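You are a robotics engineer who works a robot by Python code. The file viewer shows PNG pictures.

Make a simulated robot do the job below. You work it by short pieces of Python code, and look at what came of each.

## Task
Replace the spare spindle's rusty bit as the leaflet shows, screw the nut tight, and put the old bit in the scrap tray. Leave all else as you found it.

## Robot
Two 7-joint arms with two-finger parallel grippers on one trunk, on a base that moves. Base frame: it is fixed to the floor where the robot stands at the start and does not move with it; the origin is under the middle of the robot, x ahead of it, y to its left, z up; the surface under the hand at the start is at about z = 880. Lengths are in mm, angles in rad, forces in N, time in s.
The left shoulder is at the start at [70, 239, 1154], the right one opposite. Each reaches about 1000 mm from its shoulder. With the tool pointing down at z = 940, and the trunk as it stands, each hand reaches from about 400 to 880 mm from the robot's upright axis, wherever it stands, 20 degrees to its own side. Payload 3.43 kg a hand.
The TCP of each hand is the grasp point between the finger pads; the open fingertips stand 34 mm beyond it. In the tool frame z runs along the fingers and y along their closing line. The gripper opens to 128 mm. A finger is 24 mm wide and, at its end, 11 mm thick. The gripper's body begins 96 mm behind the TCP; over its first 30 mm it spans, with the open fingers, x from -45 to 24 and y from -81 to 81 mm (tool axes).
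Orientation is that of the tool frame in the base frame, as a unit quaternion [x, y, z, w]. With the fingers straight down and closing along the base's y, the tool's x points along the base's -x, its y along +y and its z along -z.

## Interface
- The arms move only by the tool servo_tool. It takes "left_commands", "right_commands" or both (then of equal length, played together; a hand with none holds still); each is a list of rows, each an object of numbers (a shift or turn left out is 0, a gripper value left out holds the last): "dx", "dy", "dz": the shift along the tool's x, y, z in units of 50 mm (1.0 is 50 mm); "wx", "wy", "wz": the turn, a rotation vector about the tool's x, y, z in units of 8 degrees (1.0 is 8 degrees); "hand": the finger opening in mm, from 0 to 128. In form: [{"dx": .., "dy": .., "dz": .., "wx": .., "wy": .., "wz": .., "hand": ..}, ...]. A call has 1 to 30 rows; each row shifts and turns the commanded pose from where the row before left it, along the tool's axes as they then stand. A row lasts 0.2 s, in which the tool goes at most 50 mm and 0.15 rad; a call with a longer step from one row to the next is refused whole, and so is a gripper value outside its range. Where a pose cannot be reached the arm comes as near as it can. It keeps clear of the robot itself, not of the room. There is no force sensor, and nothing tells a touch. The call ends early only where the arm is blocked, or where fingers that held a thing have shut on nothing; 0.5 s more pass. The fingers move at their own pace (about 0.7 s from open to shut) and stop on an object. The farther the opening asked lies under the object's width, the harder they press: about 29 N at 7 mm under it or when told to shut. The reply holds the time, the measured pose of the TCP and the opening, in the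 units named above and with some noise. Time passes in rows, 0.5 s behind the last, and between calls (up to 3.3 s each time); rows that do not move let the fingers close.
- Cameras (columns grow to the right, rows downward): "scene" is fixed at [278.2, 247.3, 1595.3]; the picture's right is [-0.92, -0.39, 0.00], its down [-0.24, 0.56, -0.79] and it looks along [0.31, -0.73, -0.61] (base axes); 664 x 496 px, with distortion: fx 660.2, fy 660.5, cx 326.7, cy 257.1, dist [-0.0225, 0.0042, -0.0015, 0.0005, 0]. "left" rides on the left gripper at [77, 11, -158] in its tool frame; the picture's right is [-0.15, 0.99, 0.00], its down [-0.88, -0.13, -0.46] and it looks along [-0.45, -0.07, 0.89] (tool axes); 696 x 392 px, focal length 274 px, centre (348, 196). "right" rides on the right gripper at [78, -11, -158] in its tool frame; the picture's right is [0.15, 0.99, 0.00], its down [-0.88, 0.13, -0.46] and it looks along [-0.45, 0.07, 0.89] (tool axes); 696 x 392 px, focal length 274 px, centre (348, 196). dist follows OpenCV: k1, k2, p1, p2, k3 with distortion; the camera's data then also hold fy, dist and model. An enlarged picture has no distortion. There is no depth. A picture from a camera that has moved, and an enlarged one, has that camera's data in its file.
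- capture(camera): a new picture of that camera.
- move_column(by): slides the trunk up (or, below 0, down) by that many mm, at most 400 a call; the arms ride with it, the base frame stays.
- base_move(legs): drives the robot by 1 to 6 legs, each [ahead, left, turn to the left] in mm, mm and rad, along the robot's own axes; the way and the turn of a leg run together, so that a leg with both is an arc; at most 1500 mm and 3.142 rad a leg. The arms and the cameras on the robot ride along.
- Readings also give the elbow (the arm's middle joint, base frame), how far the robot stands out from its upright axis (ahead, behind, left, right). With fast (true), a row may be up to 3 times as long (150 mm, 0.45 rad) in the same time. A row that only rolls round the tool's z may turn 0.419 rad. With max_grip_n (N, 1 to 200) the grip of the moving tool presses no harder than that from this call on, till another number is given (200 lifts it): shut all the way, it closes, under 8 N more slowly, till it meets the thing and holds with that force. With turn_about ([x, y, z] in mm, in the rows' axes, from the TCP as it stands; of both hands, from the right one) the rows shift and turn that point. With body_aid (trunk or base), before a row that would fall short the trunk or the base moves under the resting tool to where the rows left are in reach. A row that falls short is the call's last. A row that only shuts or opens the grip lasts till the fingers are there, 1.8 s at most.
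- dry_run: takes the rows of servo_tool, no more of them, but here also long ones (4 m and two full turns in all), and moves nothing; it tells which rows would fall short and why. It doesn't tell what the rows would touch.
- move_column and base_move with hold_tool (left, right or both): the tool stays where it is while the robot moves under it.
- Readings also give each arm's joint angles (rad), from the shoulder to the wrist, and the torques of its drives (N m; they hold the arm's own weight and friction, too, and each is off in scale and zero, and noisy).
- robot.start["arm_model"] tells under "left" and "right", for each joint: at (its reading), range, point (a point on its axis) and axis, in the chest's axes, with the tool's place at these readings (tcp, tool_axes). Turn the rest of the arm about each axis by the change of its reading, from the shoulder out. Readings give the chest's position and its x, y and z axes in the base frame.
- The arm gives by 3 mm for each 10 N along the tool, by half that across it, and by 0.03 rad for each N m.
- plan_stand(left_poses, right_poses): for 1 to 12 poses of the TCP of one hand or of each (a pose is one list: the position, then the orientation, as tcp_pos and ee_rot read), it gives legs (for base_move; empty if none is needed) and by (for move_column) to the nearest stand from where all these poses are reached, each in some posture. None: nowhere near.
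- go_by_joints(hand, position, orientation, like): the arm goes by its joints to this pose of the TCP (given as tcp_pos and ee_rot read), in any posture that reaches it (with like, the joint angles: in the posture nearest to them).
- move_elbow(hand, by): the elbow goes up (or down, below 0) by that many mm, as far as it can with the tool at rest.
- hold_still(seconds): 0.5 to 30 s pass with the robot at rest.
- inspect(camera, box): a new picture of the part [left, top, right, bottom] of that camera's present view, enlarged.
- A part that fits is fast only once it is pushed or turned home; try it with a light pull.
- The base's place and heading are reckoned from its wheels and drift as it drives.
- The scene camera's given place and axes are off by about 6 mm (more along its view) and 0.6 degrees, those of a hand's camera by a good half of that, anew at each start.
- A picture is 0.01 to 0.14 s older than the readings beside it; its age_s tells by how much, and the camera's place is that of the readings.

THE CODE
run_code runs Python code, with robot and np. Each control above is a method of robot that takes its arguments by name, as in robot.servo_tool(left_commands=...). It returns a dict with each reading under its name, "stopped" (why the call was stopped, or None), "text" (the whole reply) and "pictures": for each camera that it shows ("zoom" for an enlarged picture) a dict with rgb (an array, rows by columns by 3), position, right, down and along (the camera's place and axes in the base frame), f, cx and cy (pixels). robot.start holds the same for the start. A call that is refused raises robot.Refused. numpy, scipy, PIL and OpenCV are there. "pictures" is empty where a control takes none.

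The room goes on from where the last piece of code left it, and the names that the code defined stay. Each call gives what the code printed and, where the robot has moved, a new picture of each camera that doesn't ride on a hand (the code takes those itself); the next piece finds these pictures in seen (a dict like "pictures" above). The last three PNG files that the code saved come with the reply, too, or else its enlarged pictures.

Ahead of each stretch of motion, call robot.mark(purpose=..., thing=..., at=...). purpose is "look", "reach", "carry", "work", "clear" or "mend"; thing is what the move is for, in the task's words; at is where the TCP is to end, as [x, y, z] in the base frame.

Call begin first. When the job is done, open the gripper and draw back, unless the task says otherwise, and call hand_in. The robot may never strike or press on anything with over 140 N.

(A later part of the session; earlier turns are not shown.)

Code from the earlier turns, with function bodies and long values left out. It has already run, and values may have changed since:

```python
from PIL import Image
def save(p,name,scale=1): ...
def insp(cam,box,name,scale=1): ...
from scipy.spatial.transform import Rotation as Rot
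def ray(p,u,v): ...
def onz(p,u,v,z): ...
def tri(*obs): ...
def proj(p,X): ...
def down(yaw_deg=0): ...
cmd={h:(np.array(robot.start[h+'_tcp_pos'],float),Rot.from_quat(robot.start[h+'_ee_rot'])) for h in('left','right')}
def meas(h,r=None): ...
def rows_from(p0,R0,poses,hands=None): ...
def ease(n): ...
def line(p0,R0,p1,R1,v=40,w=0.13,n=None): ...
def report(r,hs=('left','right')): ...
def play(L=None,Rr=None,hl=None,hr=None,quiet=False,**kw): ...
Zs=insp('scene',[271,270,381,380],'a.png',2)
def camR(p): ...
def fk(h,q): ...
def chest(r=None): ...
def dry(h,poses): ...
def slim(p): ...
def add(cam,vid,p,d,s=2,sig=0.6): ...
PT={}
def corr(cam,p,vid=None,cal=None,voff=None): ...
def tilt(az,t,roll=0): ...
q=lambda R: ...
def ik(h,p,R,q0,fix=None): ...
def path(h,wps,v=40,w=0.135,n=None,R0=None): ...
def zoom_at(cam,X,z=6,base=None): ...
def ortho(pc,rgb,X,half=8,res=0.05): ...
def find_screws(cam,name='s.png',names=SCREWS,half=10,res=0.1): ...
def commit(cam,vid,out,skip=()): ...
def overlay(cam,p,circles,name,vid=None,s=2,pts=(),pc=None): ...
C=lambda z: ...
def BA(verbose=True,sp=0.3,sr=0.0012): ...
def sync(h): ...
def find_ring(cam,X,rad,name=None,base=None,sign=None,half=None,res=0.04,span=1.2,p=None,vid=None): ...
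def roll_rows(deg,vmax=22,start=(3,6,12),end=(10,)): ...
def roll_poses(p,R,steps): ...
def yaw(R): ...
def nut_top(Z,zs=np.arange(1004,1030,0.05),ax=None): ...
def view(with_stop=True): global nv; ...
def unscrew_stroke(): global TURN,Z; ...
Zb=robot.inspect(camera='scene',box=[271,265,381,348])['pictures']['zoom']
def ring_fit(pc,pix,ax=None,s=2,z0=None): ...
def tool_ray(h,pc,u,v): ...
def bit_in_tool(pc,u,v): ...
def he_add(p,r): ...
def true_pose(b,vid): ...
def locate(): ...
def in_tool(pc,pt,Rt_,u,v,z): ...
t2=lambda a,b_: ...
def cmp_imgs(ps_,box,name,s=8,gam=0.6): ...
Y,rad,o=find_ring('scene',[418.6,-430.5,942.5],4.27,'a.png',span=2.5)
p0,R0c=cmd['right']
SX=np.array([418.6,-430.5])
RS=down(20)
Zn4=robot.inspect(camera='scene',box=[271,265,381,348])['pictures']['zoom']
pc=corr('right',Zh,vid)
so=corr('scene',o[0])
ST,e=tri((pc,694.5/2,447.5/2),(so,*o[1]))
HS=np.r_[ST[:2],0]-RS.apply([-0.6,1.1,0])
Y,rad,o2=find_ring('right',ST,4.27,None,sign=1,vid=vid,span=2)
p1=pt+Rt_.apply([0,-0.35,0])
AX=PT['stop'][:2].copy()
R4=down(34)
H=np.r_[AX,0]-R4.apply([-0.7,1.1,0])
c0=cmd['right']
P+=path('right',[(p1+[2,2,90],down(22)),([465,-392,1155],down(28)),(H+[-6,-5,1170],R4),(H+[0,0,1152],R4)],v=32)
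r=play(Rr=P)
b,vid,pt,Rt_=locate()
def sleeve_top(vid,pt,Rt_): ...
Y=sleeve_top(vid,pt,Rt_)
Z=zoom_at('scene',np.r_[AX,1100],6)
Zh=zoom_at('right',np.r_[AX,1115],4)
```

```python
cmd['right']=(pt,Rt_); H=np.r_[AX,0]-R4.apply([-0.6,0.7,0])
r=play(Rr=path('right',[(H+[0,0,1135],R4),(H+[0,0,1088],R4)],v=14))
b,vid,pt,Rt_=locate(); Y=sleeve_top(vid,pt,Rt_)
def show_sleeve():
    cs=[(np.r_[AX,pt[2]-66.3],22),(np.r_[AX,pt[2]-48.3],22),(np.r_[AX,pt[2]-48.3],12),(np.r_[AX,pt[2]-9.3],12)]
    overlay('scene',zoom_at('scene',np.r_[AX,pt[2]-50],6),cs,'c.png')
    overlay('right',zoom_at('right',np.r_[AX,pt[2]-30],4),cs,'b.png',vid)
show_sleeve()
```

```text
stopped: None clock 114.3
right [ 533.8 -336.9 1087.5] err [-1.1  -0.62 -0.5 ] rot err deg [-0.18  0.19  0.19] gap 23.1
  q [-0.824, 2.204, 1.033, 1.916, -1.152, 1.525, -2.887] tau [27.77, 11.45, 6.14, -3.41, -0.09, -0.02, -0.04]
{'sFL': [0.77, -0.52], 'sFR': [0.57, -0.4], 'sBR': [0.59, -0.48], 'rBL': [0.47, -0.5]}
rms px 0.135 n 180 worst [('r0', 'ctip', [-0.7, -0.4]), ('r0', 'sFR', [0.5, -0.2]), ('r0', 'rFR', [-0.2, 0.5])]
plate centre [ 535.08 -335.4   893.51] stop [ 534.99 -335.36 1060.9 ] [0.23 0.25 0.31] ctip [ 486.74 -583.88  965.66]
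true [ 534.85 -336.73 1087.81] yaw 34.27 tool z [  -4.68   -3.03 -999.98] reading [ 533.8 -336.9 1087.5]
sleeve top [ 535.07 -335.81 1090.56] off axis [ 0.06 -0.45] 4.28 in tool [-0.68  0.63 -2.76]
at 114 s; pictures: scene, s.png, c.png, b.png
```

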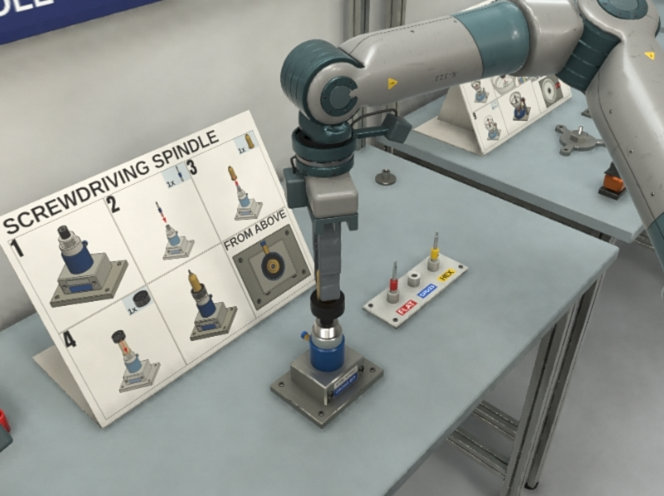

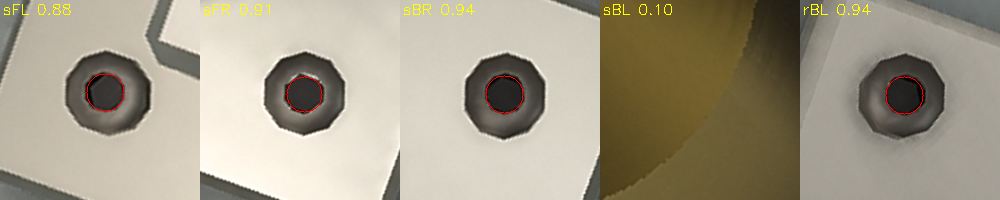

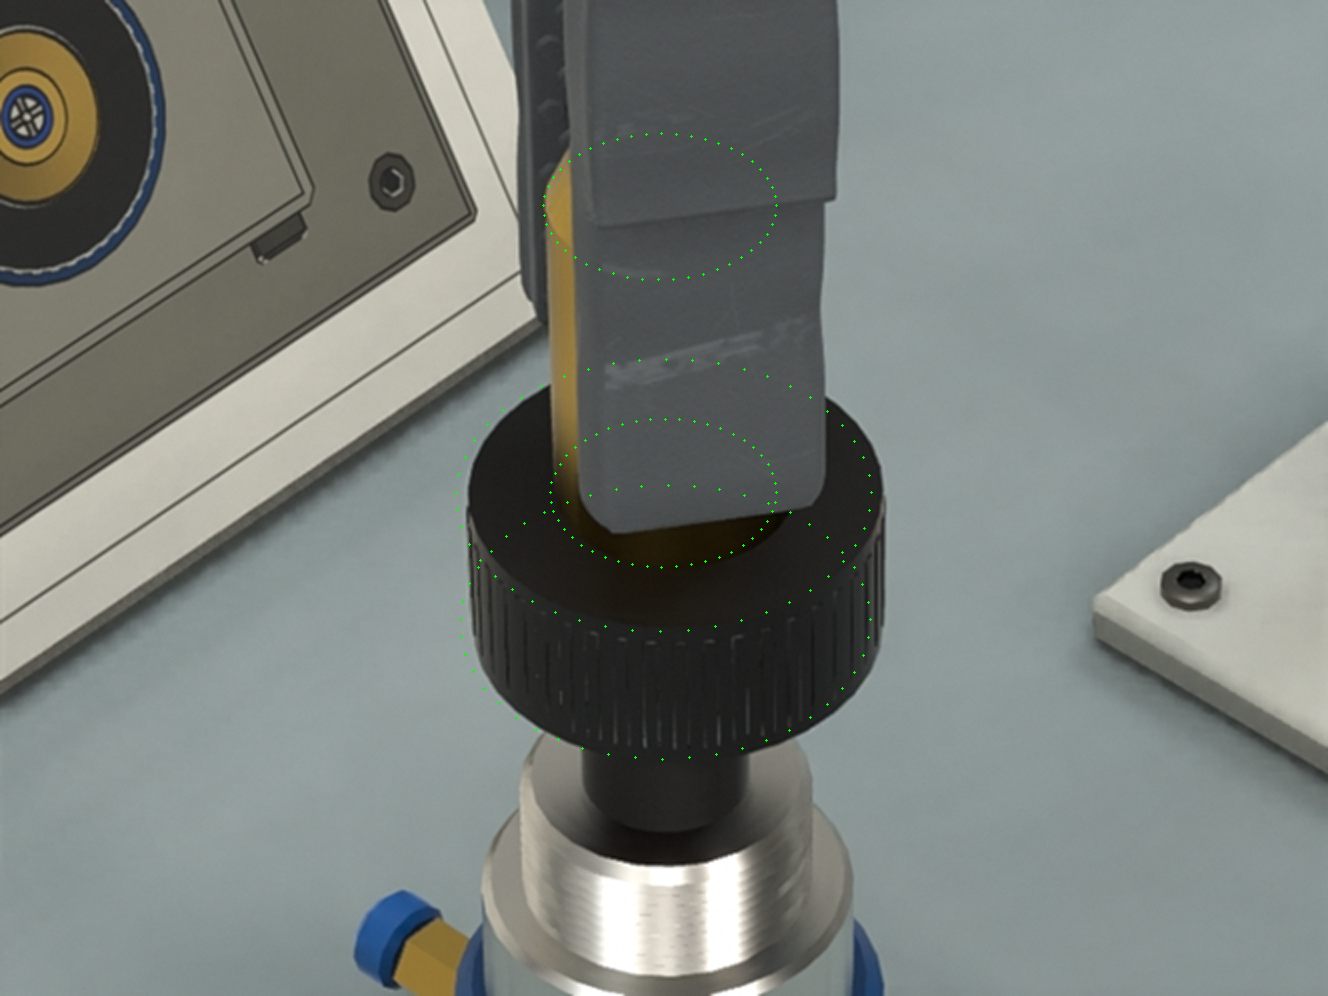

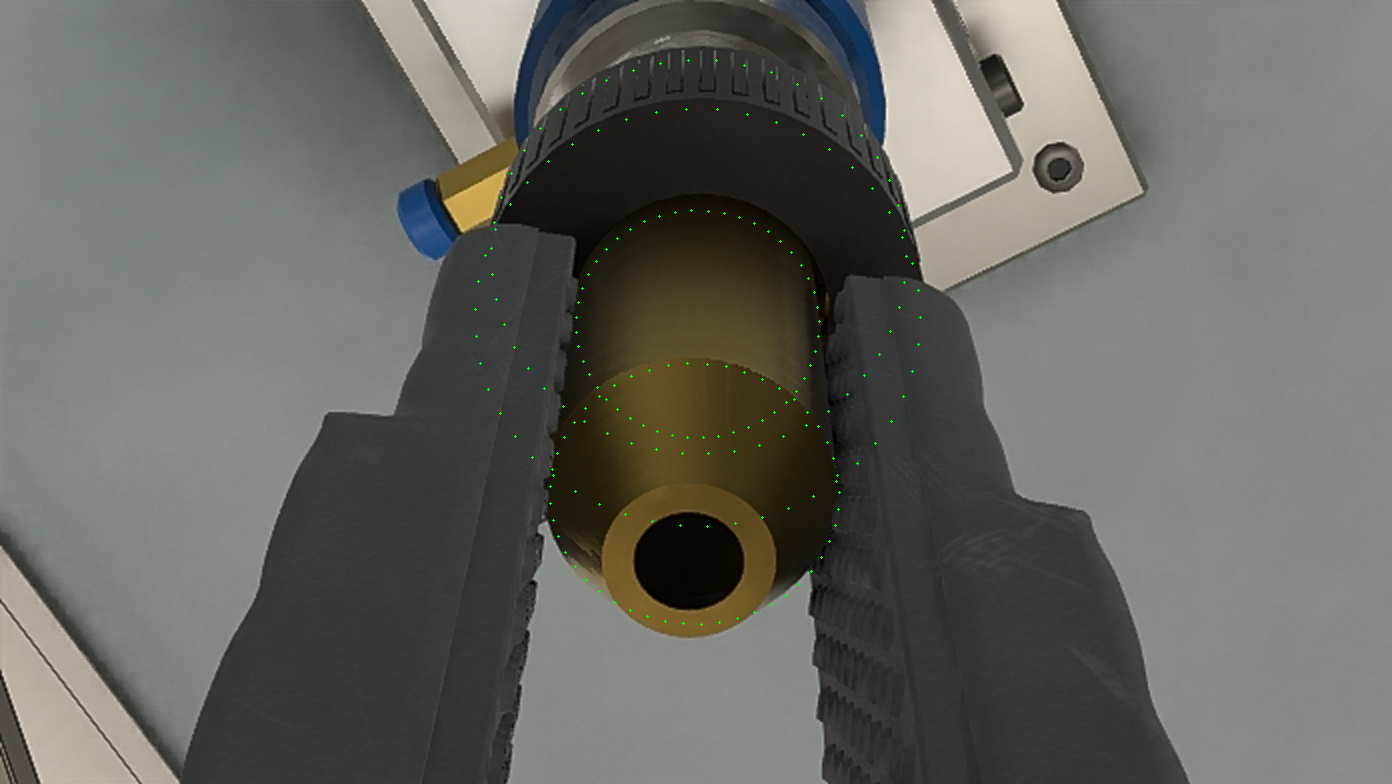

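```python
cmd['right']=(pt,Rt_); p1=pt+[0.15,0.45,0]; R5=Rot.from_rotvec([0.0015,-0.002,0])*Rt_
r=play(Rr=[(p1-[0,0,s],R5) for s in(3,6.5,10,13,16)])
b,vid,pt,Rt_=locate(); Y=sleeve_top(vid,pt,Rt_)
if pt[2]-cmd['right'][0][2]<1.5 and np.linalg.norm(Y[:2]-AX)<0.8:
    p1=cmd['right'][0]+np.r_[AX-Y[:2],0]*0.7; D=pt[2]-1058.2
    robot.mark(purpose='work',thing='sleeve with the nut on it',at=[p1[0],p1[1],1058])
    r=play(Rr=[(p1-[0,0,s],R5) for s in np.linspace(0,D+3,8)[1:]])
    b,vid,pt,Rt_=locate(); Y=sleeve_top(vid,pt,Rt_)
Z=robot.inspect(camera='scene',box=[271,270,381,380])['pictures']['zoom']; print('start',nut_top(Zs),'now',nut_top(Z)); save(Z,'c.png',2)
Zh=zoom_at('right',np.r_[AX,1040],3.5); save(Zh,'b.png',2)
```

```text
stopped: None clock 115.7
right [ 533.  -335.2 1071.9] err [-2.    1.08  0.09] rot err deg [-0.09  0.03 -0.08] gap 23.1
  q [-0.843, 2.201, 1.018, 1.936, -1.175, 1.494, -2.878] tau [27.66, 11.2, 6.23, -3.39, 0.08, 0.05, -0.06]
{'sFL': [0.12, -1.18], 'sFR': [0.28, -1.0], 'sBR': [0.1, -0.93], 'rBL': [0.2, -0.71]}
rms px 0.135 n 184 worst [('r0', 'ctip', [-0.7, -0.4]), ('r0', 'sFR', [0.5, -0.2]), ('r0', 'rFR', [-0.2, 0.5])]
plate centre [ 535.09 -335.42  893.51] stop [ 535.   -335.38 1060.9 ] [0.23 0.25 0.31] ctip [ 486.75 -583.88  965.66]
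true [ 534.34 -336.13 1072.07] yaw 34.32 tool z [   -1.82    -2.18 -1000.  ] reading [ 533.  -335.2 1071.9]
sleeve top [ 534.66 -335.34 1074.83] off axis [-0.35  0.02] 4.28 in tool [-0.71  0.47 -2.76]
stopped: None clock 117.4
right [ 534.9 -335.9 1058.5] err [-0.34  0.39  3.56] rot err deg [ 0.05 -0.04 -0.08] gap 23.1
  q [-0.86, 2.197, 1.005, 1.946, -1.194, 1.468, -2.875] tau [23.65, 10.75, 4.72, -2.45, -0.28, -0.14, -0.1]
{'sFL': [-1.14, 0.7], 'sFR': [-1.07, 0.34], 'sBR': [-0.92, 0.32], 'rBL': [-0.9, -0.03]}
rms px 0.136 n 188 worst [('r0', 'ctip', [-0.7, -0.4]), ('r0', 'sFR', [0.5, -0.2]), ('r0', 'rFR', [-0.2, 0.5])]
plate centre [ 535.07 -335.42  893.51] stop [ 534.98 -335.39 1060.9 ] [0.23 0.25 0.31] ctip [ 486.74 -583.89  965.66]
true [ 534.99 -336.2  1058.21] yaw 34.29 tool z [   -0.26    -1.47 -1000.  ] reading [ 534.9 -335.9 1058.5]
sleeve top [ 535.22 -335.46 1060.97] off axis [ 0.21 -0.09] 4.29 in tool [-0.61  0.48 -2.76]
start [(1009.82, 76), (1009.97, 81)] now [(1015.9, 55), (1016.02, 81)]
at 117 s; pictures: scene, s.png, c.png, b.png
```

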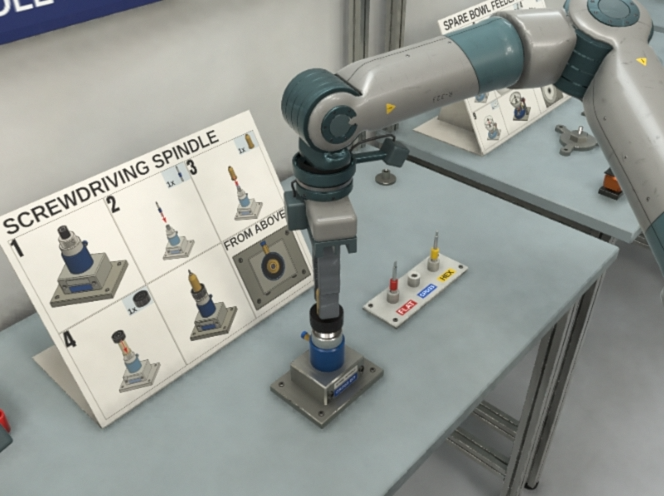

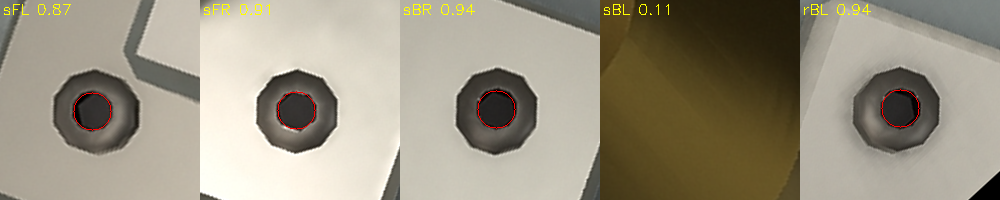

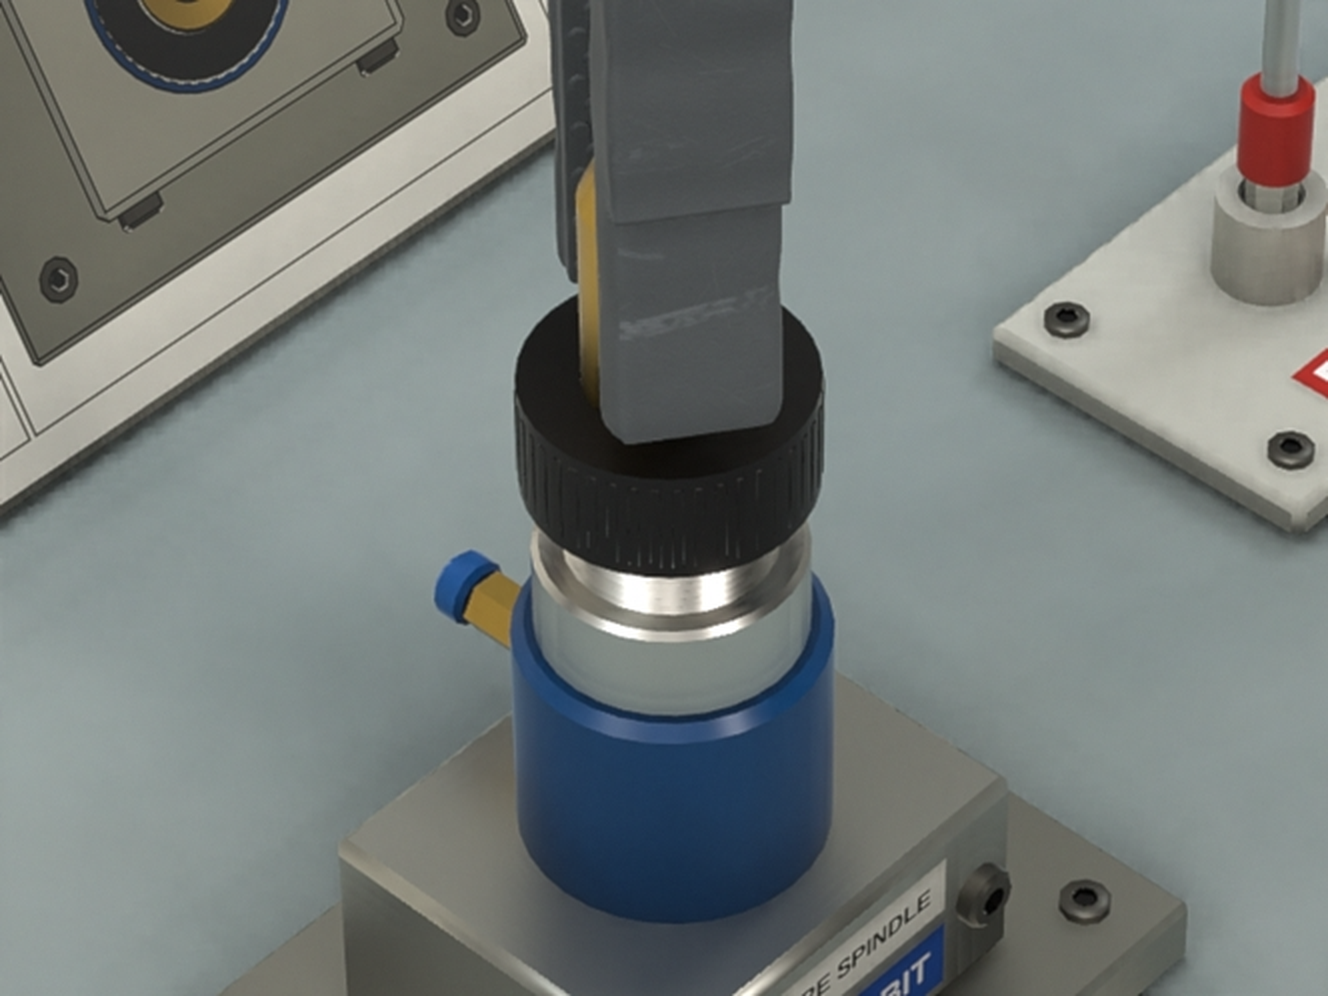

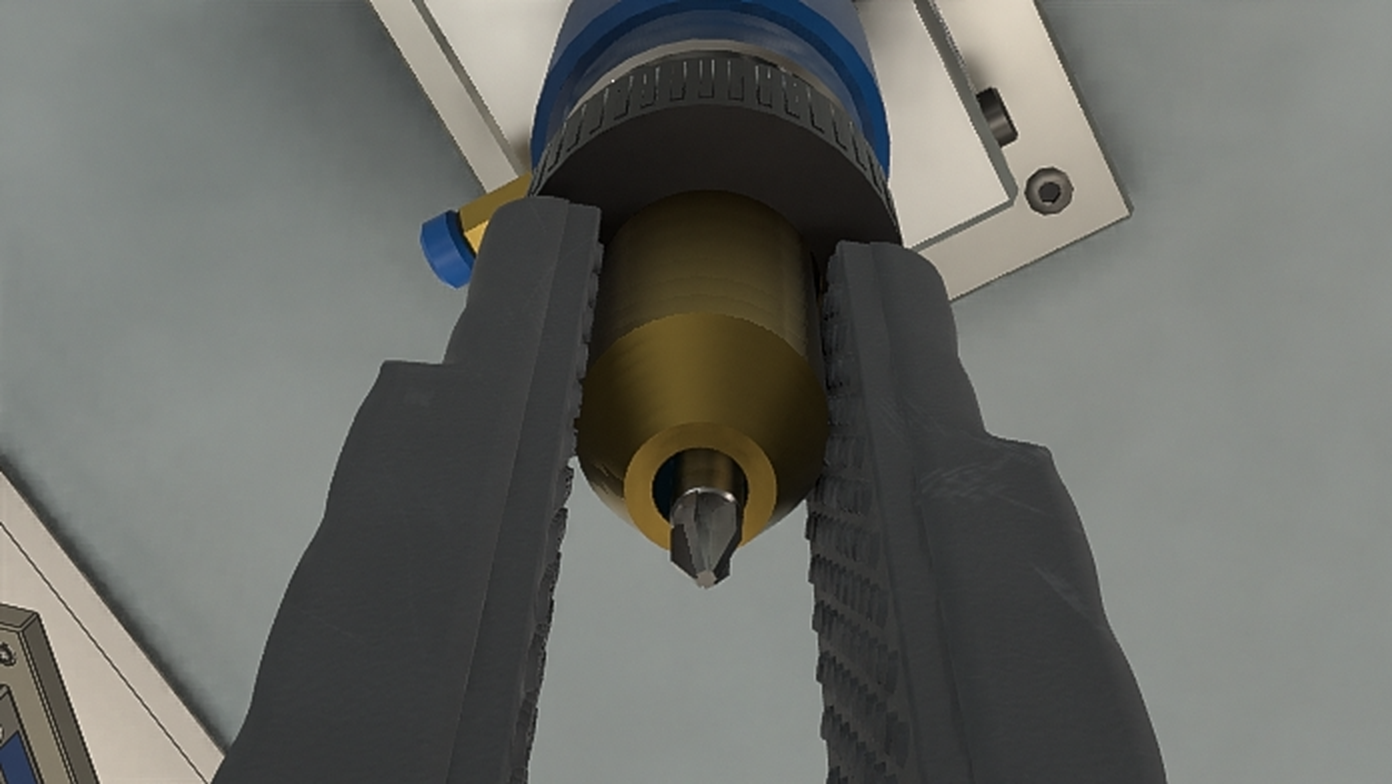

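```python
p0,R0c=cmd['right']; p1=p0+[0,0,3.0]
robot.mark(purpose='reach',thing='nut',at=[AX[0],AX[1],1033])
p2=p1+[-0.3,0,0]
P=[(p1,R0c),(p1,R0c)]+[(p2-[0,0,s],R0c) for s in(7,18,25)]
r=play(Rr=P,hr=[None,56,None,None,None])
b,vid,pt,Rt_=locate(); print('axis in tool',Rt_.inv().apply(np.r_[AX,1007]-pt))
Z=robot.inspect(camera='scene',box=[271,270,381,380])['pictures']['zoom']; print('now',nut_top(Z)); save(Z,'c.png',2)
Zh=zoom_at('right',np.r_[AX,1020],3.5); save(Zh,'b.png',2)
```

```text
stopped: None clock 119.0
right [ 533.6 -335.6 1032.3] err [-1.34  0.69 -0.64] rot err deg [ 0.05 -0.04 -0.08] gap 56.0
  q [-0.906, 2.185, 1.004, 1.972, -1.236, 1.433, -2.854] tau [27.05, 10.43, 6.23, -2.61, -0.1, 0.0, 0.04]
{'sFL': [0.48, 0.32], 'sFR': [0.46, 0.21], 'sBR': [0.52, 0.14], 'rBL': [0.5, -0.07]}
rms px 0.136 n 192 worst [('r0', 'ctip', [-0.7, -0.4]), ('r0', 'sFR', [0.5, -0.2]), ('r0', 'rFR', [-0.2, 0.5])]
plate centre [ 535.07 -335.42  893.51] stop [ 534.99 -335.38 1060.89] [0.23 0.25 0.31] ctip [ 486.74 -583.88  965.65]
true [ 534.89 -335.94 1032.9 ] yaw 34.24 tool z [   -2.64    -0.63 -1000.  ] reading [ 533.6 -335.6 1032.3]
axis in tool [-0.49  0.38 25.9 ]
now [(1026.52, 1), (1016.07, 51)]
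at 119 s; pictures: scene, s.png, c.png, b.png
```

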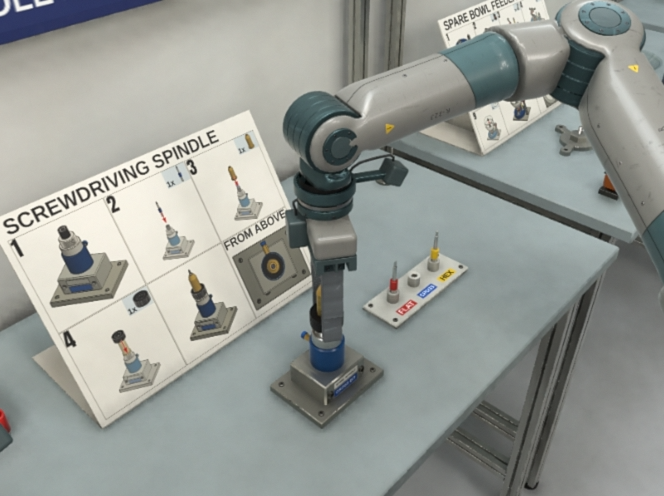

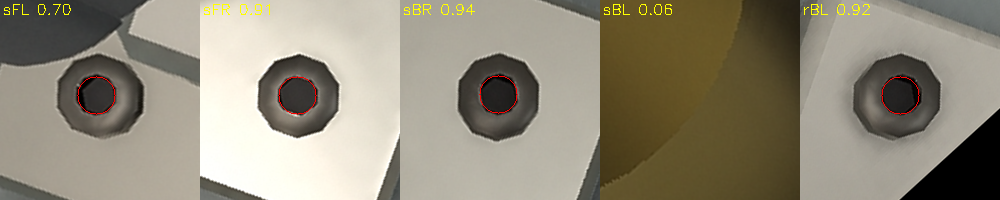

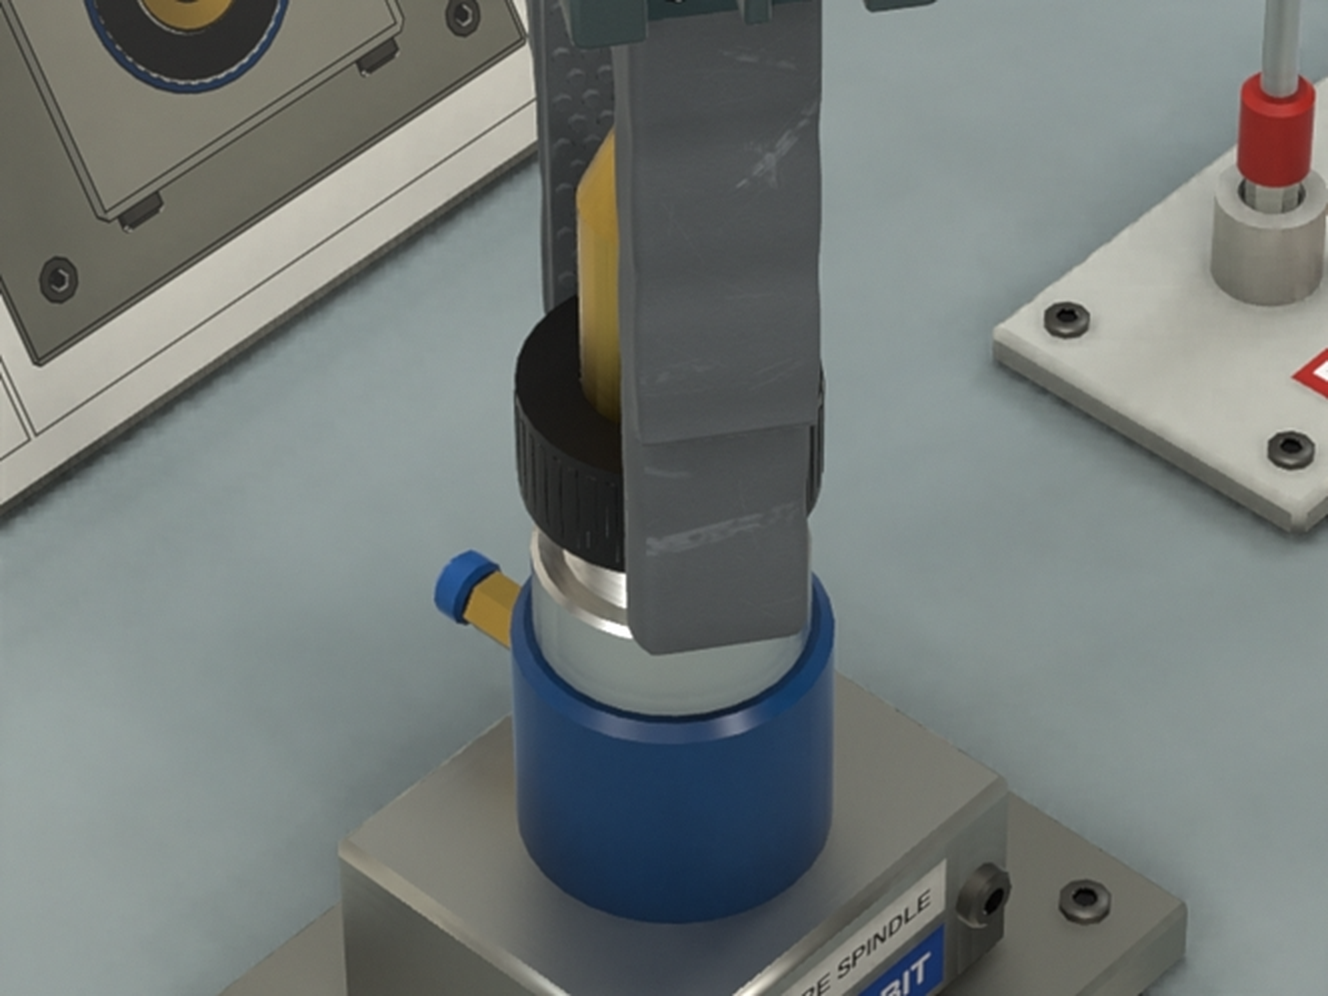

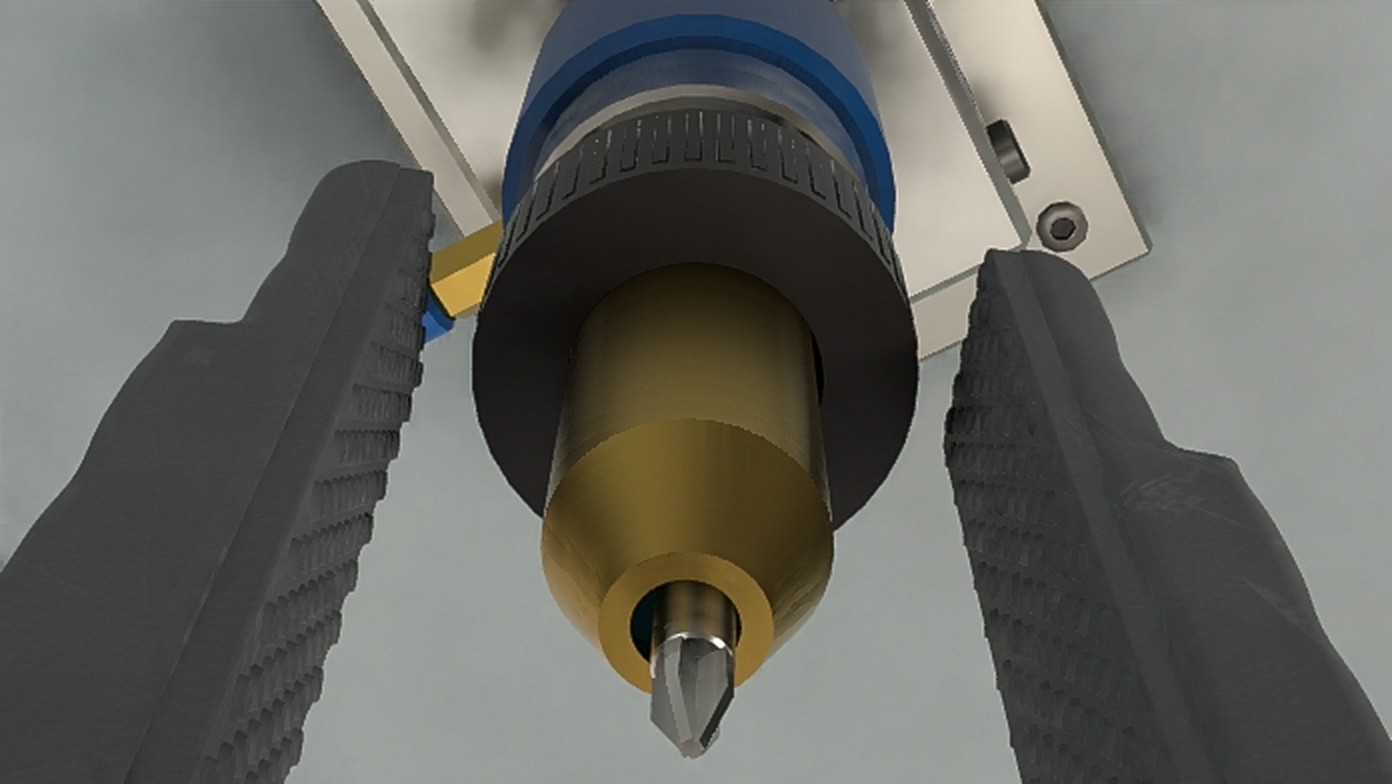

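```python
robot.mark(purpose='work',thing='nut',at=[AX[0],AX[1],1027])
def nut_h():
    global Z
    Z=robot.inspect(camera='scene',box=[271,270,381,380])['pictures']['zoom']; a=nut_top(Z); b_=nut_top(Zs)
    v=[x[0]-y[0] for x,y in zip(a,b_) if x[1]>35]; print('nut',a,'above tight',np.round(v,2)); return np.mean(v) if v else None
p0,R0c=cmd['right']; p1=p0-[0,0,2.4]
P=[cmd['right'],(p1,R0c)]+roll_poses(p1,R0c,roll_rows(-190,start=(4,9,15)))
r=play(Rr=P,hr=[0]+[None]*(len(P)-1)); IN=190
h=nut_h()
if not r['stopped'] and h is not None and abs(r['right_joint torques'][6])<0.3 and h<5.8:
    r=play(Rr=roll_poses(*cmd['right'],roll_rows(-140,start=(7,15)))); IN+=140
    h=nut_h()
save(Z,'c.png',2)
```

```text
stopped: None clock 122.7
right [ 534.2 -335.  1031.5] err [-0.74  1.29  0.96] rot err deg [ 0.09 -0.15  0.33] gap 42.8
  q [-0.641, 2.356, 0.572, 1.97, -1.066, 1.155, 0.33] tau [25.36, 12.91, 4.14, -3.15, -0.11, 0.16, 0.08]
nut [(1015.02, 79), (1015.2, 80)] above tight [5.22 5.23]
stopped: None clock 124.8
right [ 533.4 -335.7 1031.7] err [-1.54  0.59  1.16] rot err deg [ 0.12  0.   -0.26] gap 42.8
  q [-0.585, 2.431, 0.456, 1.97, -0.991, 1.066, 2.721] tau [24.13, 11.54, 4.48, -4.65, -0.2, -0.28, 0.08]
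nut [(1011.0, 1), (1014.67, 20)] above tight []
at 125 s; pictures: scene, c.png
```

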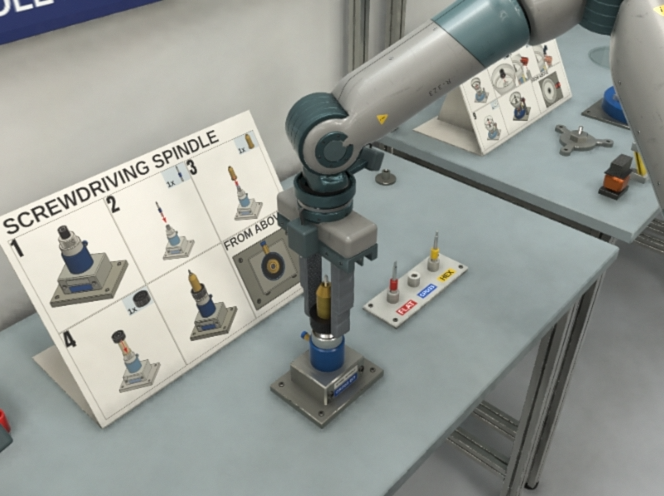

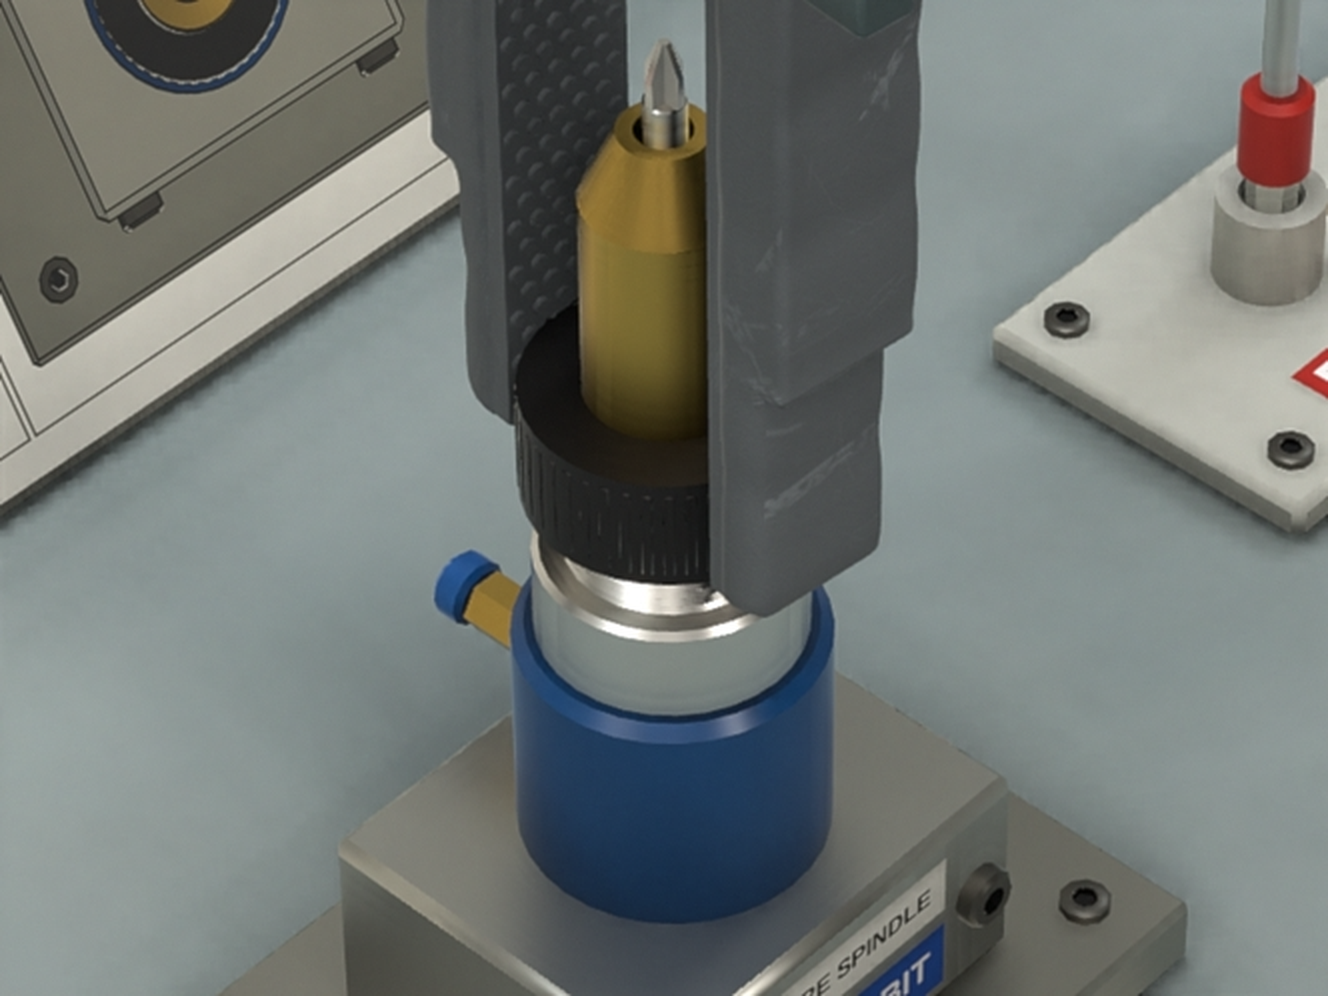

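```python
def wind_back(deg,dz=0,dxy=(0,0)):
    p0,R0c=cmd['right']; p1=p0+[dxy[0],dxy[1],dz]
    P=[(p0,R0c)]+roll_poses(p1,R0c,roll_rows(deg,vmax=23.5,start=(8,17),end=(12,)))
    return play(Rr=P,hr=[54]+[None]*(len(P)-1))
dz=1.0
for k in range(3):
    r=wind_back(320,dz); h=nut_h(); dz=0.2
    if r['stopped'] or h is None or abs(h-(1440-IN)/240)>0.25: print('check',h,IN); break
    p0,R0c=cmd['right']; p1=p0-[0,0,1.53]
    P=[cmd['right']]+roll_poses(p1,R0c,roll_rows(-320,start=(7,15)))
    r=play(Rr=P,hr=[0]+[None]*(len(P)-1)); IN+=320
    if r['stopped'] or abs(r['right_joint torques'][6])>0.3: break
print(IN); h=nut_h(); save(Z,'c.png',2)
```

```text
stopped: None clock 129.1
right [ 535.6 -335.3 1031.6] err [0.66 0.99 0.06] rot err deg [-0.   -0.29 -0.03] gap 53.6
  q [-0.878, 2.196, 0.958, 1.974, -1.23, 1.403, -2.688] tau [28.1, 10.78, 5.9, -2.59, -0.07, 0.14, -0.08]
nut [(1014.42, 77), (1014.62, 77)] above tight [4.62 4.65]
stopped: None clock 133.5
right [ 534.6 -335.2 1029.9] err [-0.34  1.09 -0.11] rot err deg [ 0.25 -0.19 -0.26] gap 43.8
  q [-0.607, 2.4, 0.501, 1.972, -1.025, 1.098, 2.749] tau [27.77, 12.53, 4.29, -6.13, -0.62, -0.15, 0.09]
stopped: None clock 137.8
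right [ 535.4 -337.  1029.2] err [ 0.46 -0.71 -1.01] rot err deg [ 0.06 -0.04  0.1 ] gap 53.2
  q [-0.897, 2.189, 0.981, 1.972, -1.236, 1.417, -2.688] tau [26.85, 11.53, 6.12, -3.07, -0.03, 0.09, -0.07]
nut [(1013.1, 75), (1013.27, 81)] above tight [3.3 3.3]
stopped: None clock 142.2
right [ 535.2 -335.8 1029. ] err [0.26 0.49 0.32] rot err deg [ 0.05 -0.31  0.25] gap 43.4
  q [-0.599, 2.409, 0.483, 1.976, -1.018, 1.082, 2.733] tau [27.24, 12.6, 4.21, -4.05, -0.44, -0.03, 0.1]
stopped: None clock 146.5
right [ 535.2 -336.3 1029.2] err [ 0.26 -0.01  0.32] rot err deg [ 0.2  -0.13  0.1 ] gap 54.3
  q [-0.883, 2.194, 0.96, 1.974, -1.23, 1.403, -2.691] tau [28.21, 11.38, 6.09, -3.18, 0.0, 0.14, -0.07]
nut [(1011.77, 76), (1011.95, 81)] above tight [1.97 1.98]
stopped: None clock 150.9
right [ 534.1 -335.3 1026.3] err [-0.84  0.99 -1.05] rot err deg [-0.01 -0.21  0.25] gap 42.3
  q [-0.595, 2.419, 0.466, 1.977, -1.011, 1.066, 2.728] tau [27.66, 12.83, 4.33, -4.14, -0.27, 0.09, 0.07]
1290
nut [(1007.17, 1), (1010.52, 22)] above tight []
at 151 s; pictures: scene, c.png
```

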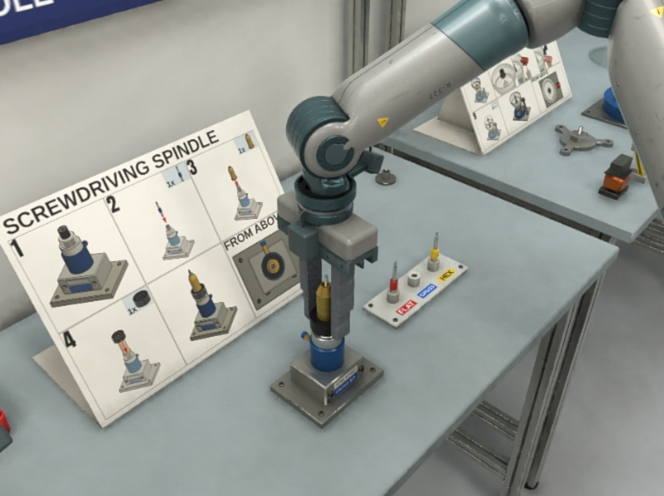

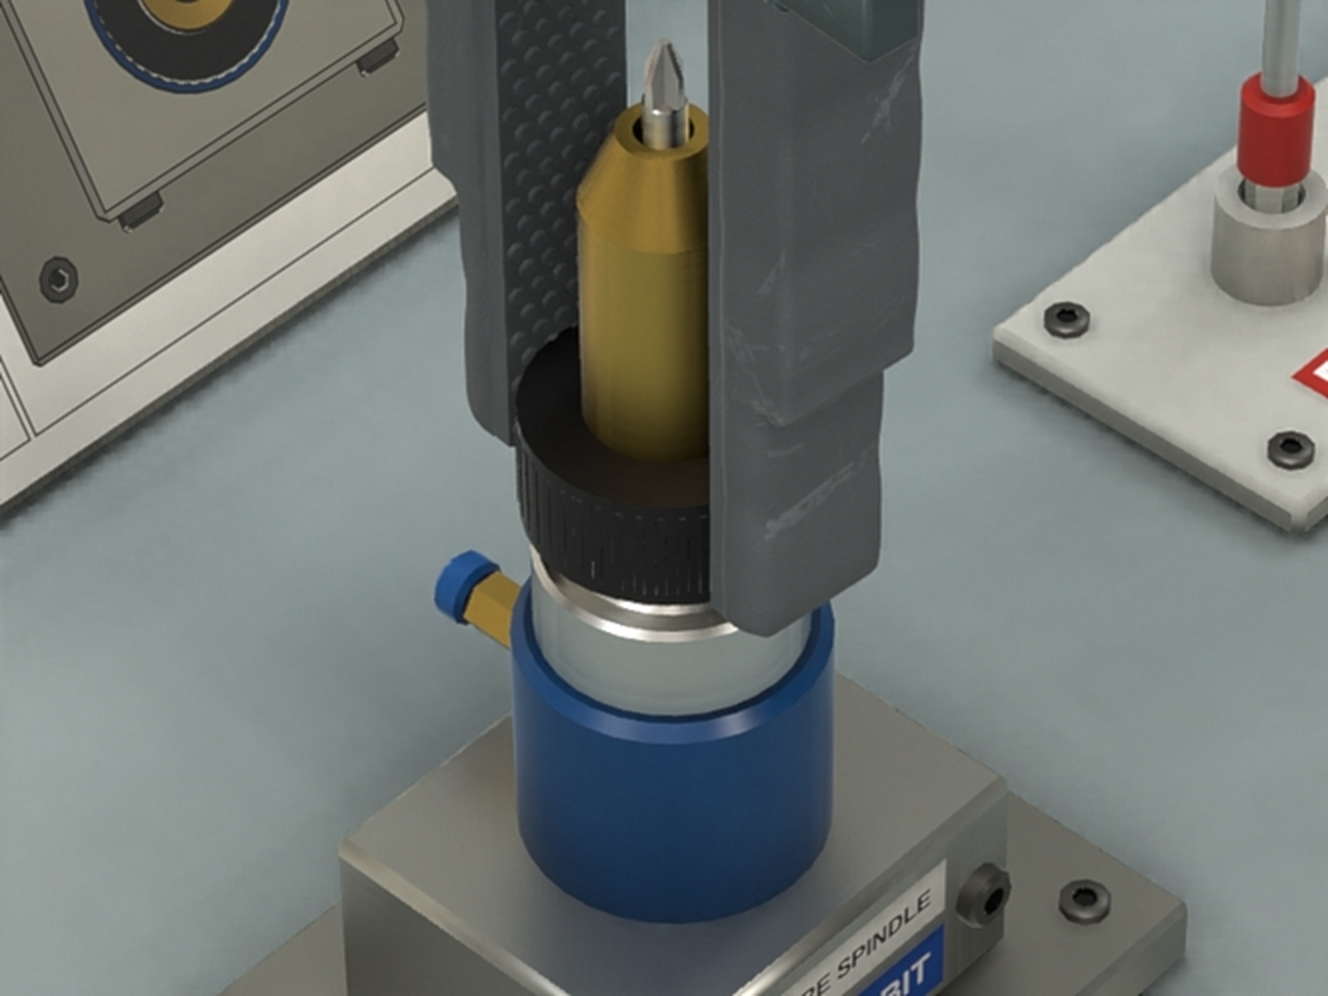

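```python
r=wind_back(250,0.0); h=nut_h()
p0,R0c=cmd['right']; p1=p0-[0,0,0.8]
P=[cmd['right']]+roll_poses(p1,R0c,roll_rows(-135,start=(7,15),end=(12,7)))
r=play(Rr=P,hr=[0]+[None]*(len(P)-1)); IN+=135; h=nut_h()
KN=[robot.inspect(camera='right',box=[290,130,406,195])['pictures']['zoom']]
for k in range(4):
    if r['stopped'] or r['right_joint torques'][6]>0.6: break
    r=play(Rr=roll_poses(*cmd['right'],[-5,-5])); IN+=10; print(IN); h=nut_h()
    KN.append(robot.inspect(camera='right',box=[290,130,406,195])['pictures']['zoom'])
Image.fromarray(np.vstack([(255*(np.asarray(p['rgb'])[60:190,140:540]/255.)**0.6).astype(np.uint8) for p in KN])).resize((800,260*len(KN))).save('a.png')
save(Z,'c.png',2)
```

```text
stopped: None clock 154.3
right [ 534.7 -335.8 1027.6] err [-0.24  0.49  0.25] rot err deg [-0.09 -0.58  0.08] gap 53.6
  q [-0.853, 2.208, 0.913, 1.979, -1.225, 1.372, -1.47] tau [27.96, 11.94, 5.71, -3.0, 0.05, -0.04, -0.07]
nut [(1010.42, 81), (1010.62, 76)] above tight [0.62 0.65]
stopped: None clock 157.3
right [ 533.  -337.  1025.4] err [-1.94 -0.71 -1.15] rot err deg [ 0.09 -0.04 -0.07] gap 43.2
  q [-0.66, 2.346, 0.59, 1.976, -1.084, 1.162, 0.785] tau [28.0, 13.67, 5.27, -4.49, -0.48, -0.57, 0.05]
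nut [(1010.0, 21), (1019.62, 0)] above tight []
stopped: None clock 158.2
right [ 533.1 -336.9 1025.4] err [-1.84 -0.61 -1.15] rot err deg [ 0.1  -0.04 -0.05] gap 43.2
  q [-0.642, 2.363, 0.557, 1.974, -1.065, 1.138, 0.942] tau [27.71, 13.3, 4.74, -5.74, -0.8, -0.14, -0.02]
1435
nut [(1009.97, 22), (1021.87, 0)] above tight []
stopped: None clock 159.1
right [ 533.3 -336.8 1025.3] err [-1.64 -0.51 -1.25] rot err deg [0.02 0.09 0.22] gap 43.2
  q [-0.634, 2.375, 0.541, 1.974, -1.054, 1.127, 1.105] tau [27.89, 12.76, 4.66, -5.77, -0.5, -0.17, 0.26]
1445
nut [(1009.8, 21), (1013.2, 1)] above tight []
stopped: None clock 160.0
right [ 534.7 -336.2 1026.4] err [-0.24  0.09 -0.15] rot err deg [-0.13 -0.09  0.46] gap 42.3
  q [-0.649, 2.356, 0.572, 1.974, -1.077, 1.148, 1.292] tau [26.9, 13.17, 4.87, -3.18, 0.39, 0.0, 0.32]
1455
nut [(1009.47, 15), (1028.25, 1)] above tight []
stopped: None clock 160.8
right [ 534.3 -336.3 1026.3] err [-0.64 -0.01 -0.25] rot err deg [-0.06 -0.22  0.85] gap 42.3
  q [-0.632, 2.375, 0.538, 1.974, -1.058, 1.122, 1.442] tau [26.86, 12.85, 4.79, -3.25, 0.61, -0.17, 0.87]
1465
nut [(1009.72, 18), (1009.92, 16)] above tight []
at 161 s; pictures: scene, a.png, c.png
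```

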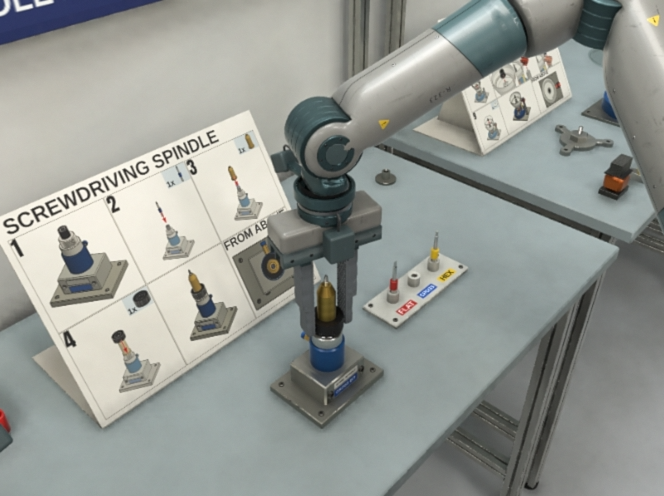

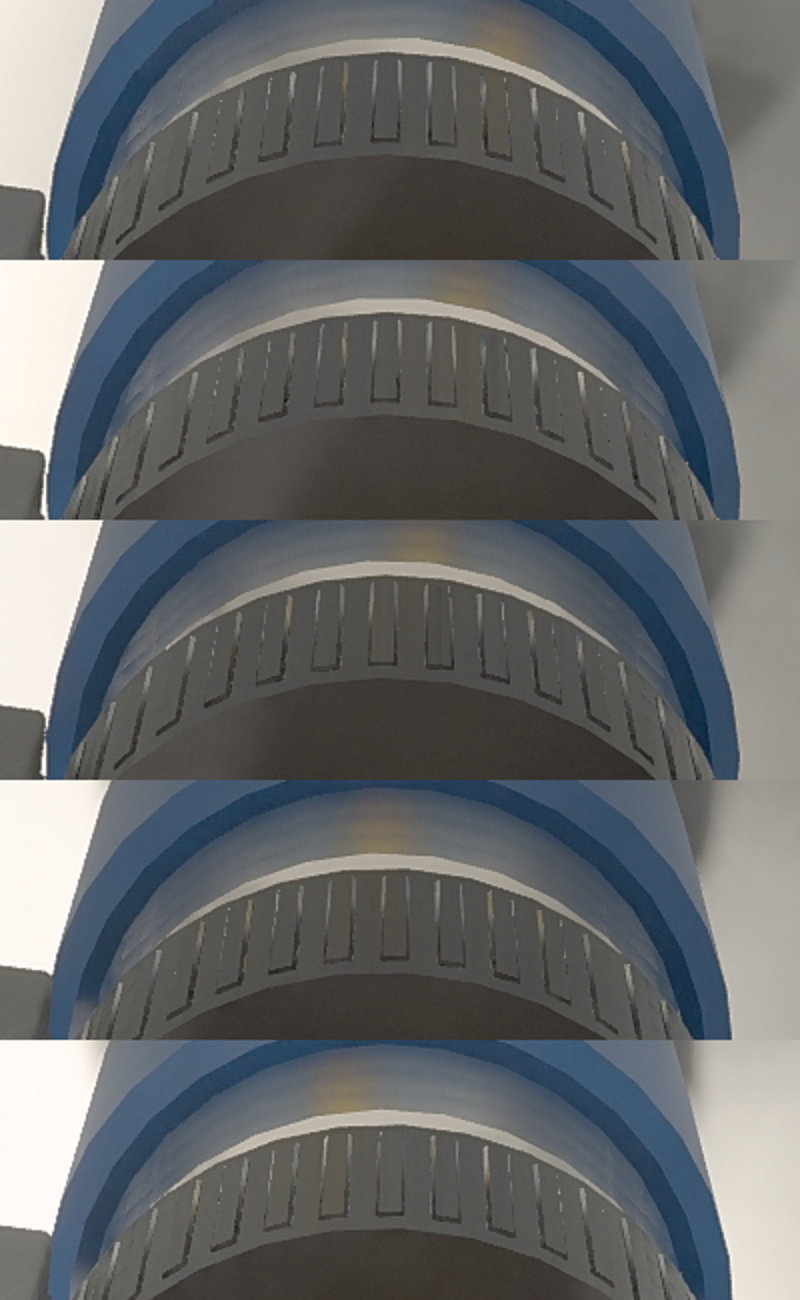

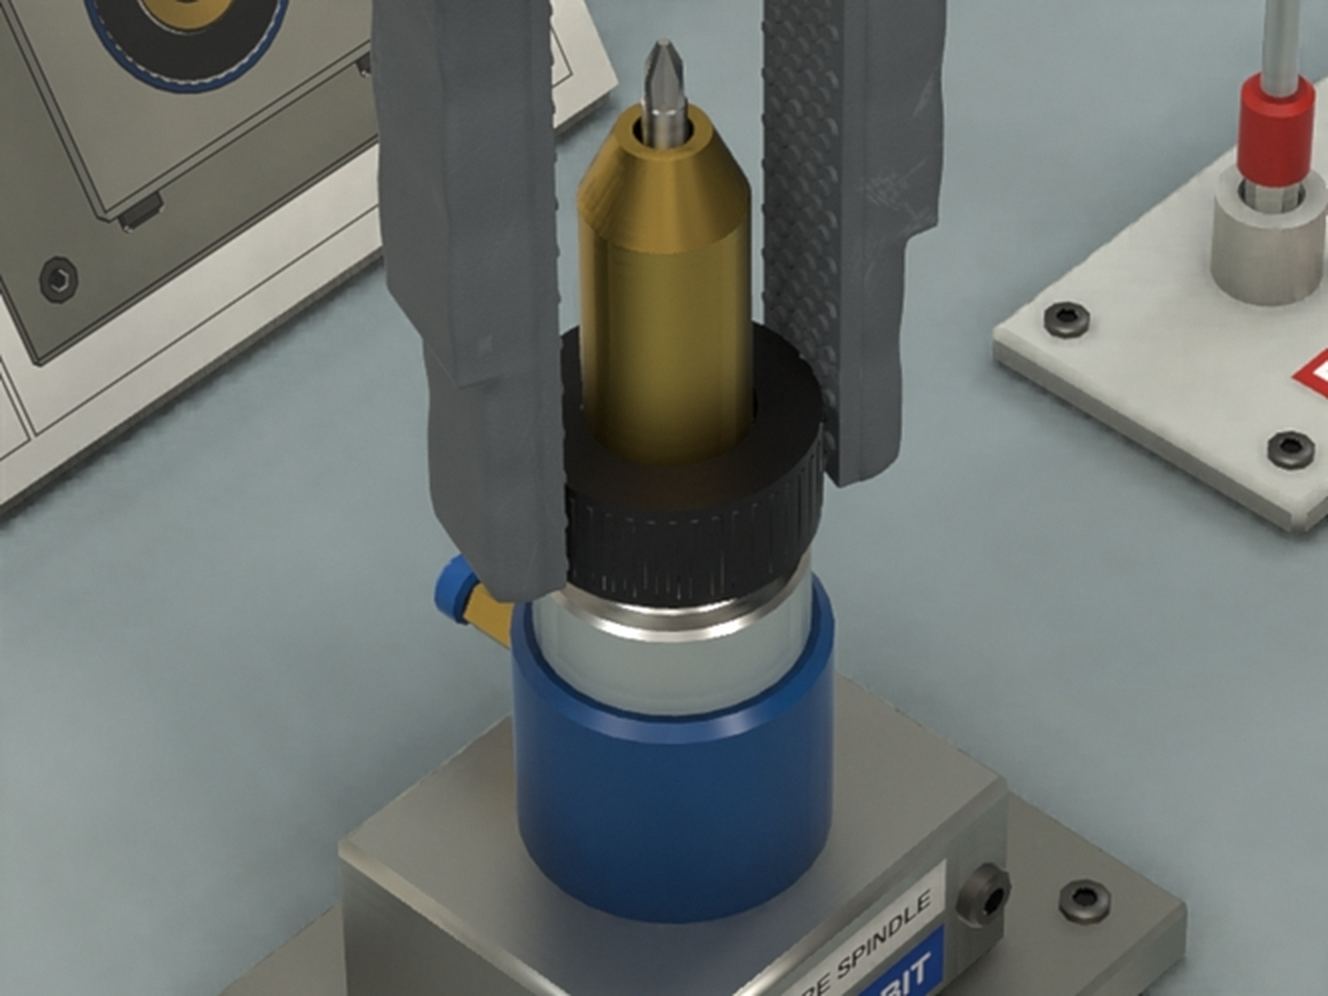

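```python
Za=robot.inspect(camera='scene',box=[271,275,381,358])['pictures']['zoom']
r=play(Rr=roll_poses(*cmd['right'],[-2.5,-2.5]))
Zb2=robot.inspect(camera='scene',box=[271,275,381,358])['pictures']['zoom']
KN.append(robot.inspect(camera='right',box=[290,130,406,195])['pictures']['zoom'])
Image.fromarray(np.vstack([(255*(np.asarray(p['rgb'])[60:190,140:540]/255.)**0.6).astype(np.uint8) for p in KN[-2:]])).resize((800,520)).save('a.png')
Image.fromarray(np.vstack([(255*(np.asarray(p['rgb'])[290:400,230:440]/255.)**0.5).astype(np.uint8) for p in (Za,Zb2)])).resize((840,880),Image.BICUBIC).save('b.png')
```

```text
stopped: None clock 161.7
right [ 535.4 -336.1 1026.1] err [ 0.46  0.19 -0.45] rot err deg [ 0.   -0.36  1.17] gap 42.5
  q [-0.641, 2.367, 0.553, 1.977, -1.068, 1.133, 1.536] tau [25.81, 11.66, 4.99, -3.69, 0.44, -0.06, 1.0]
at 162 s; pictures: scene, a.png, b.png
```

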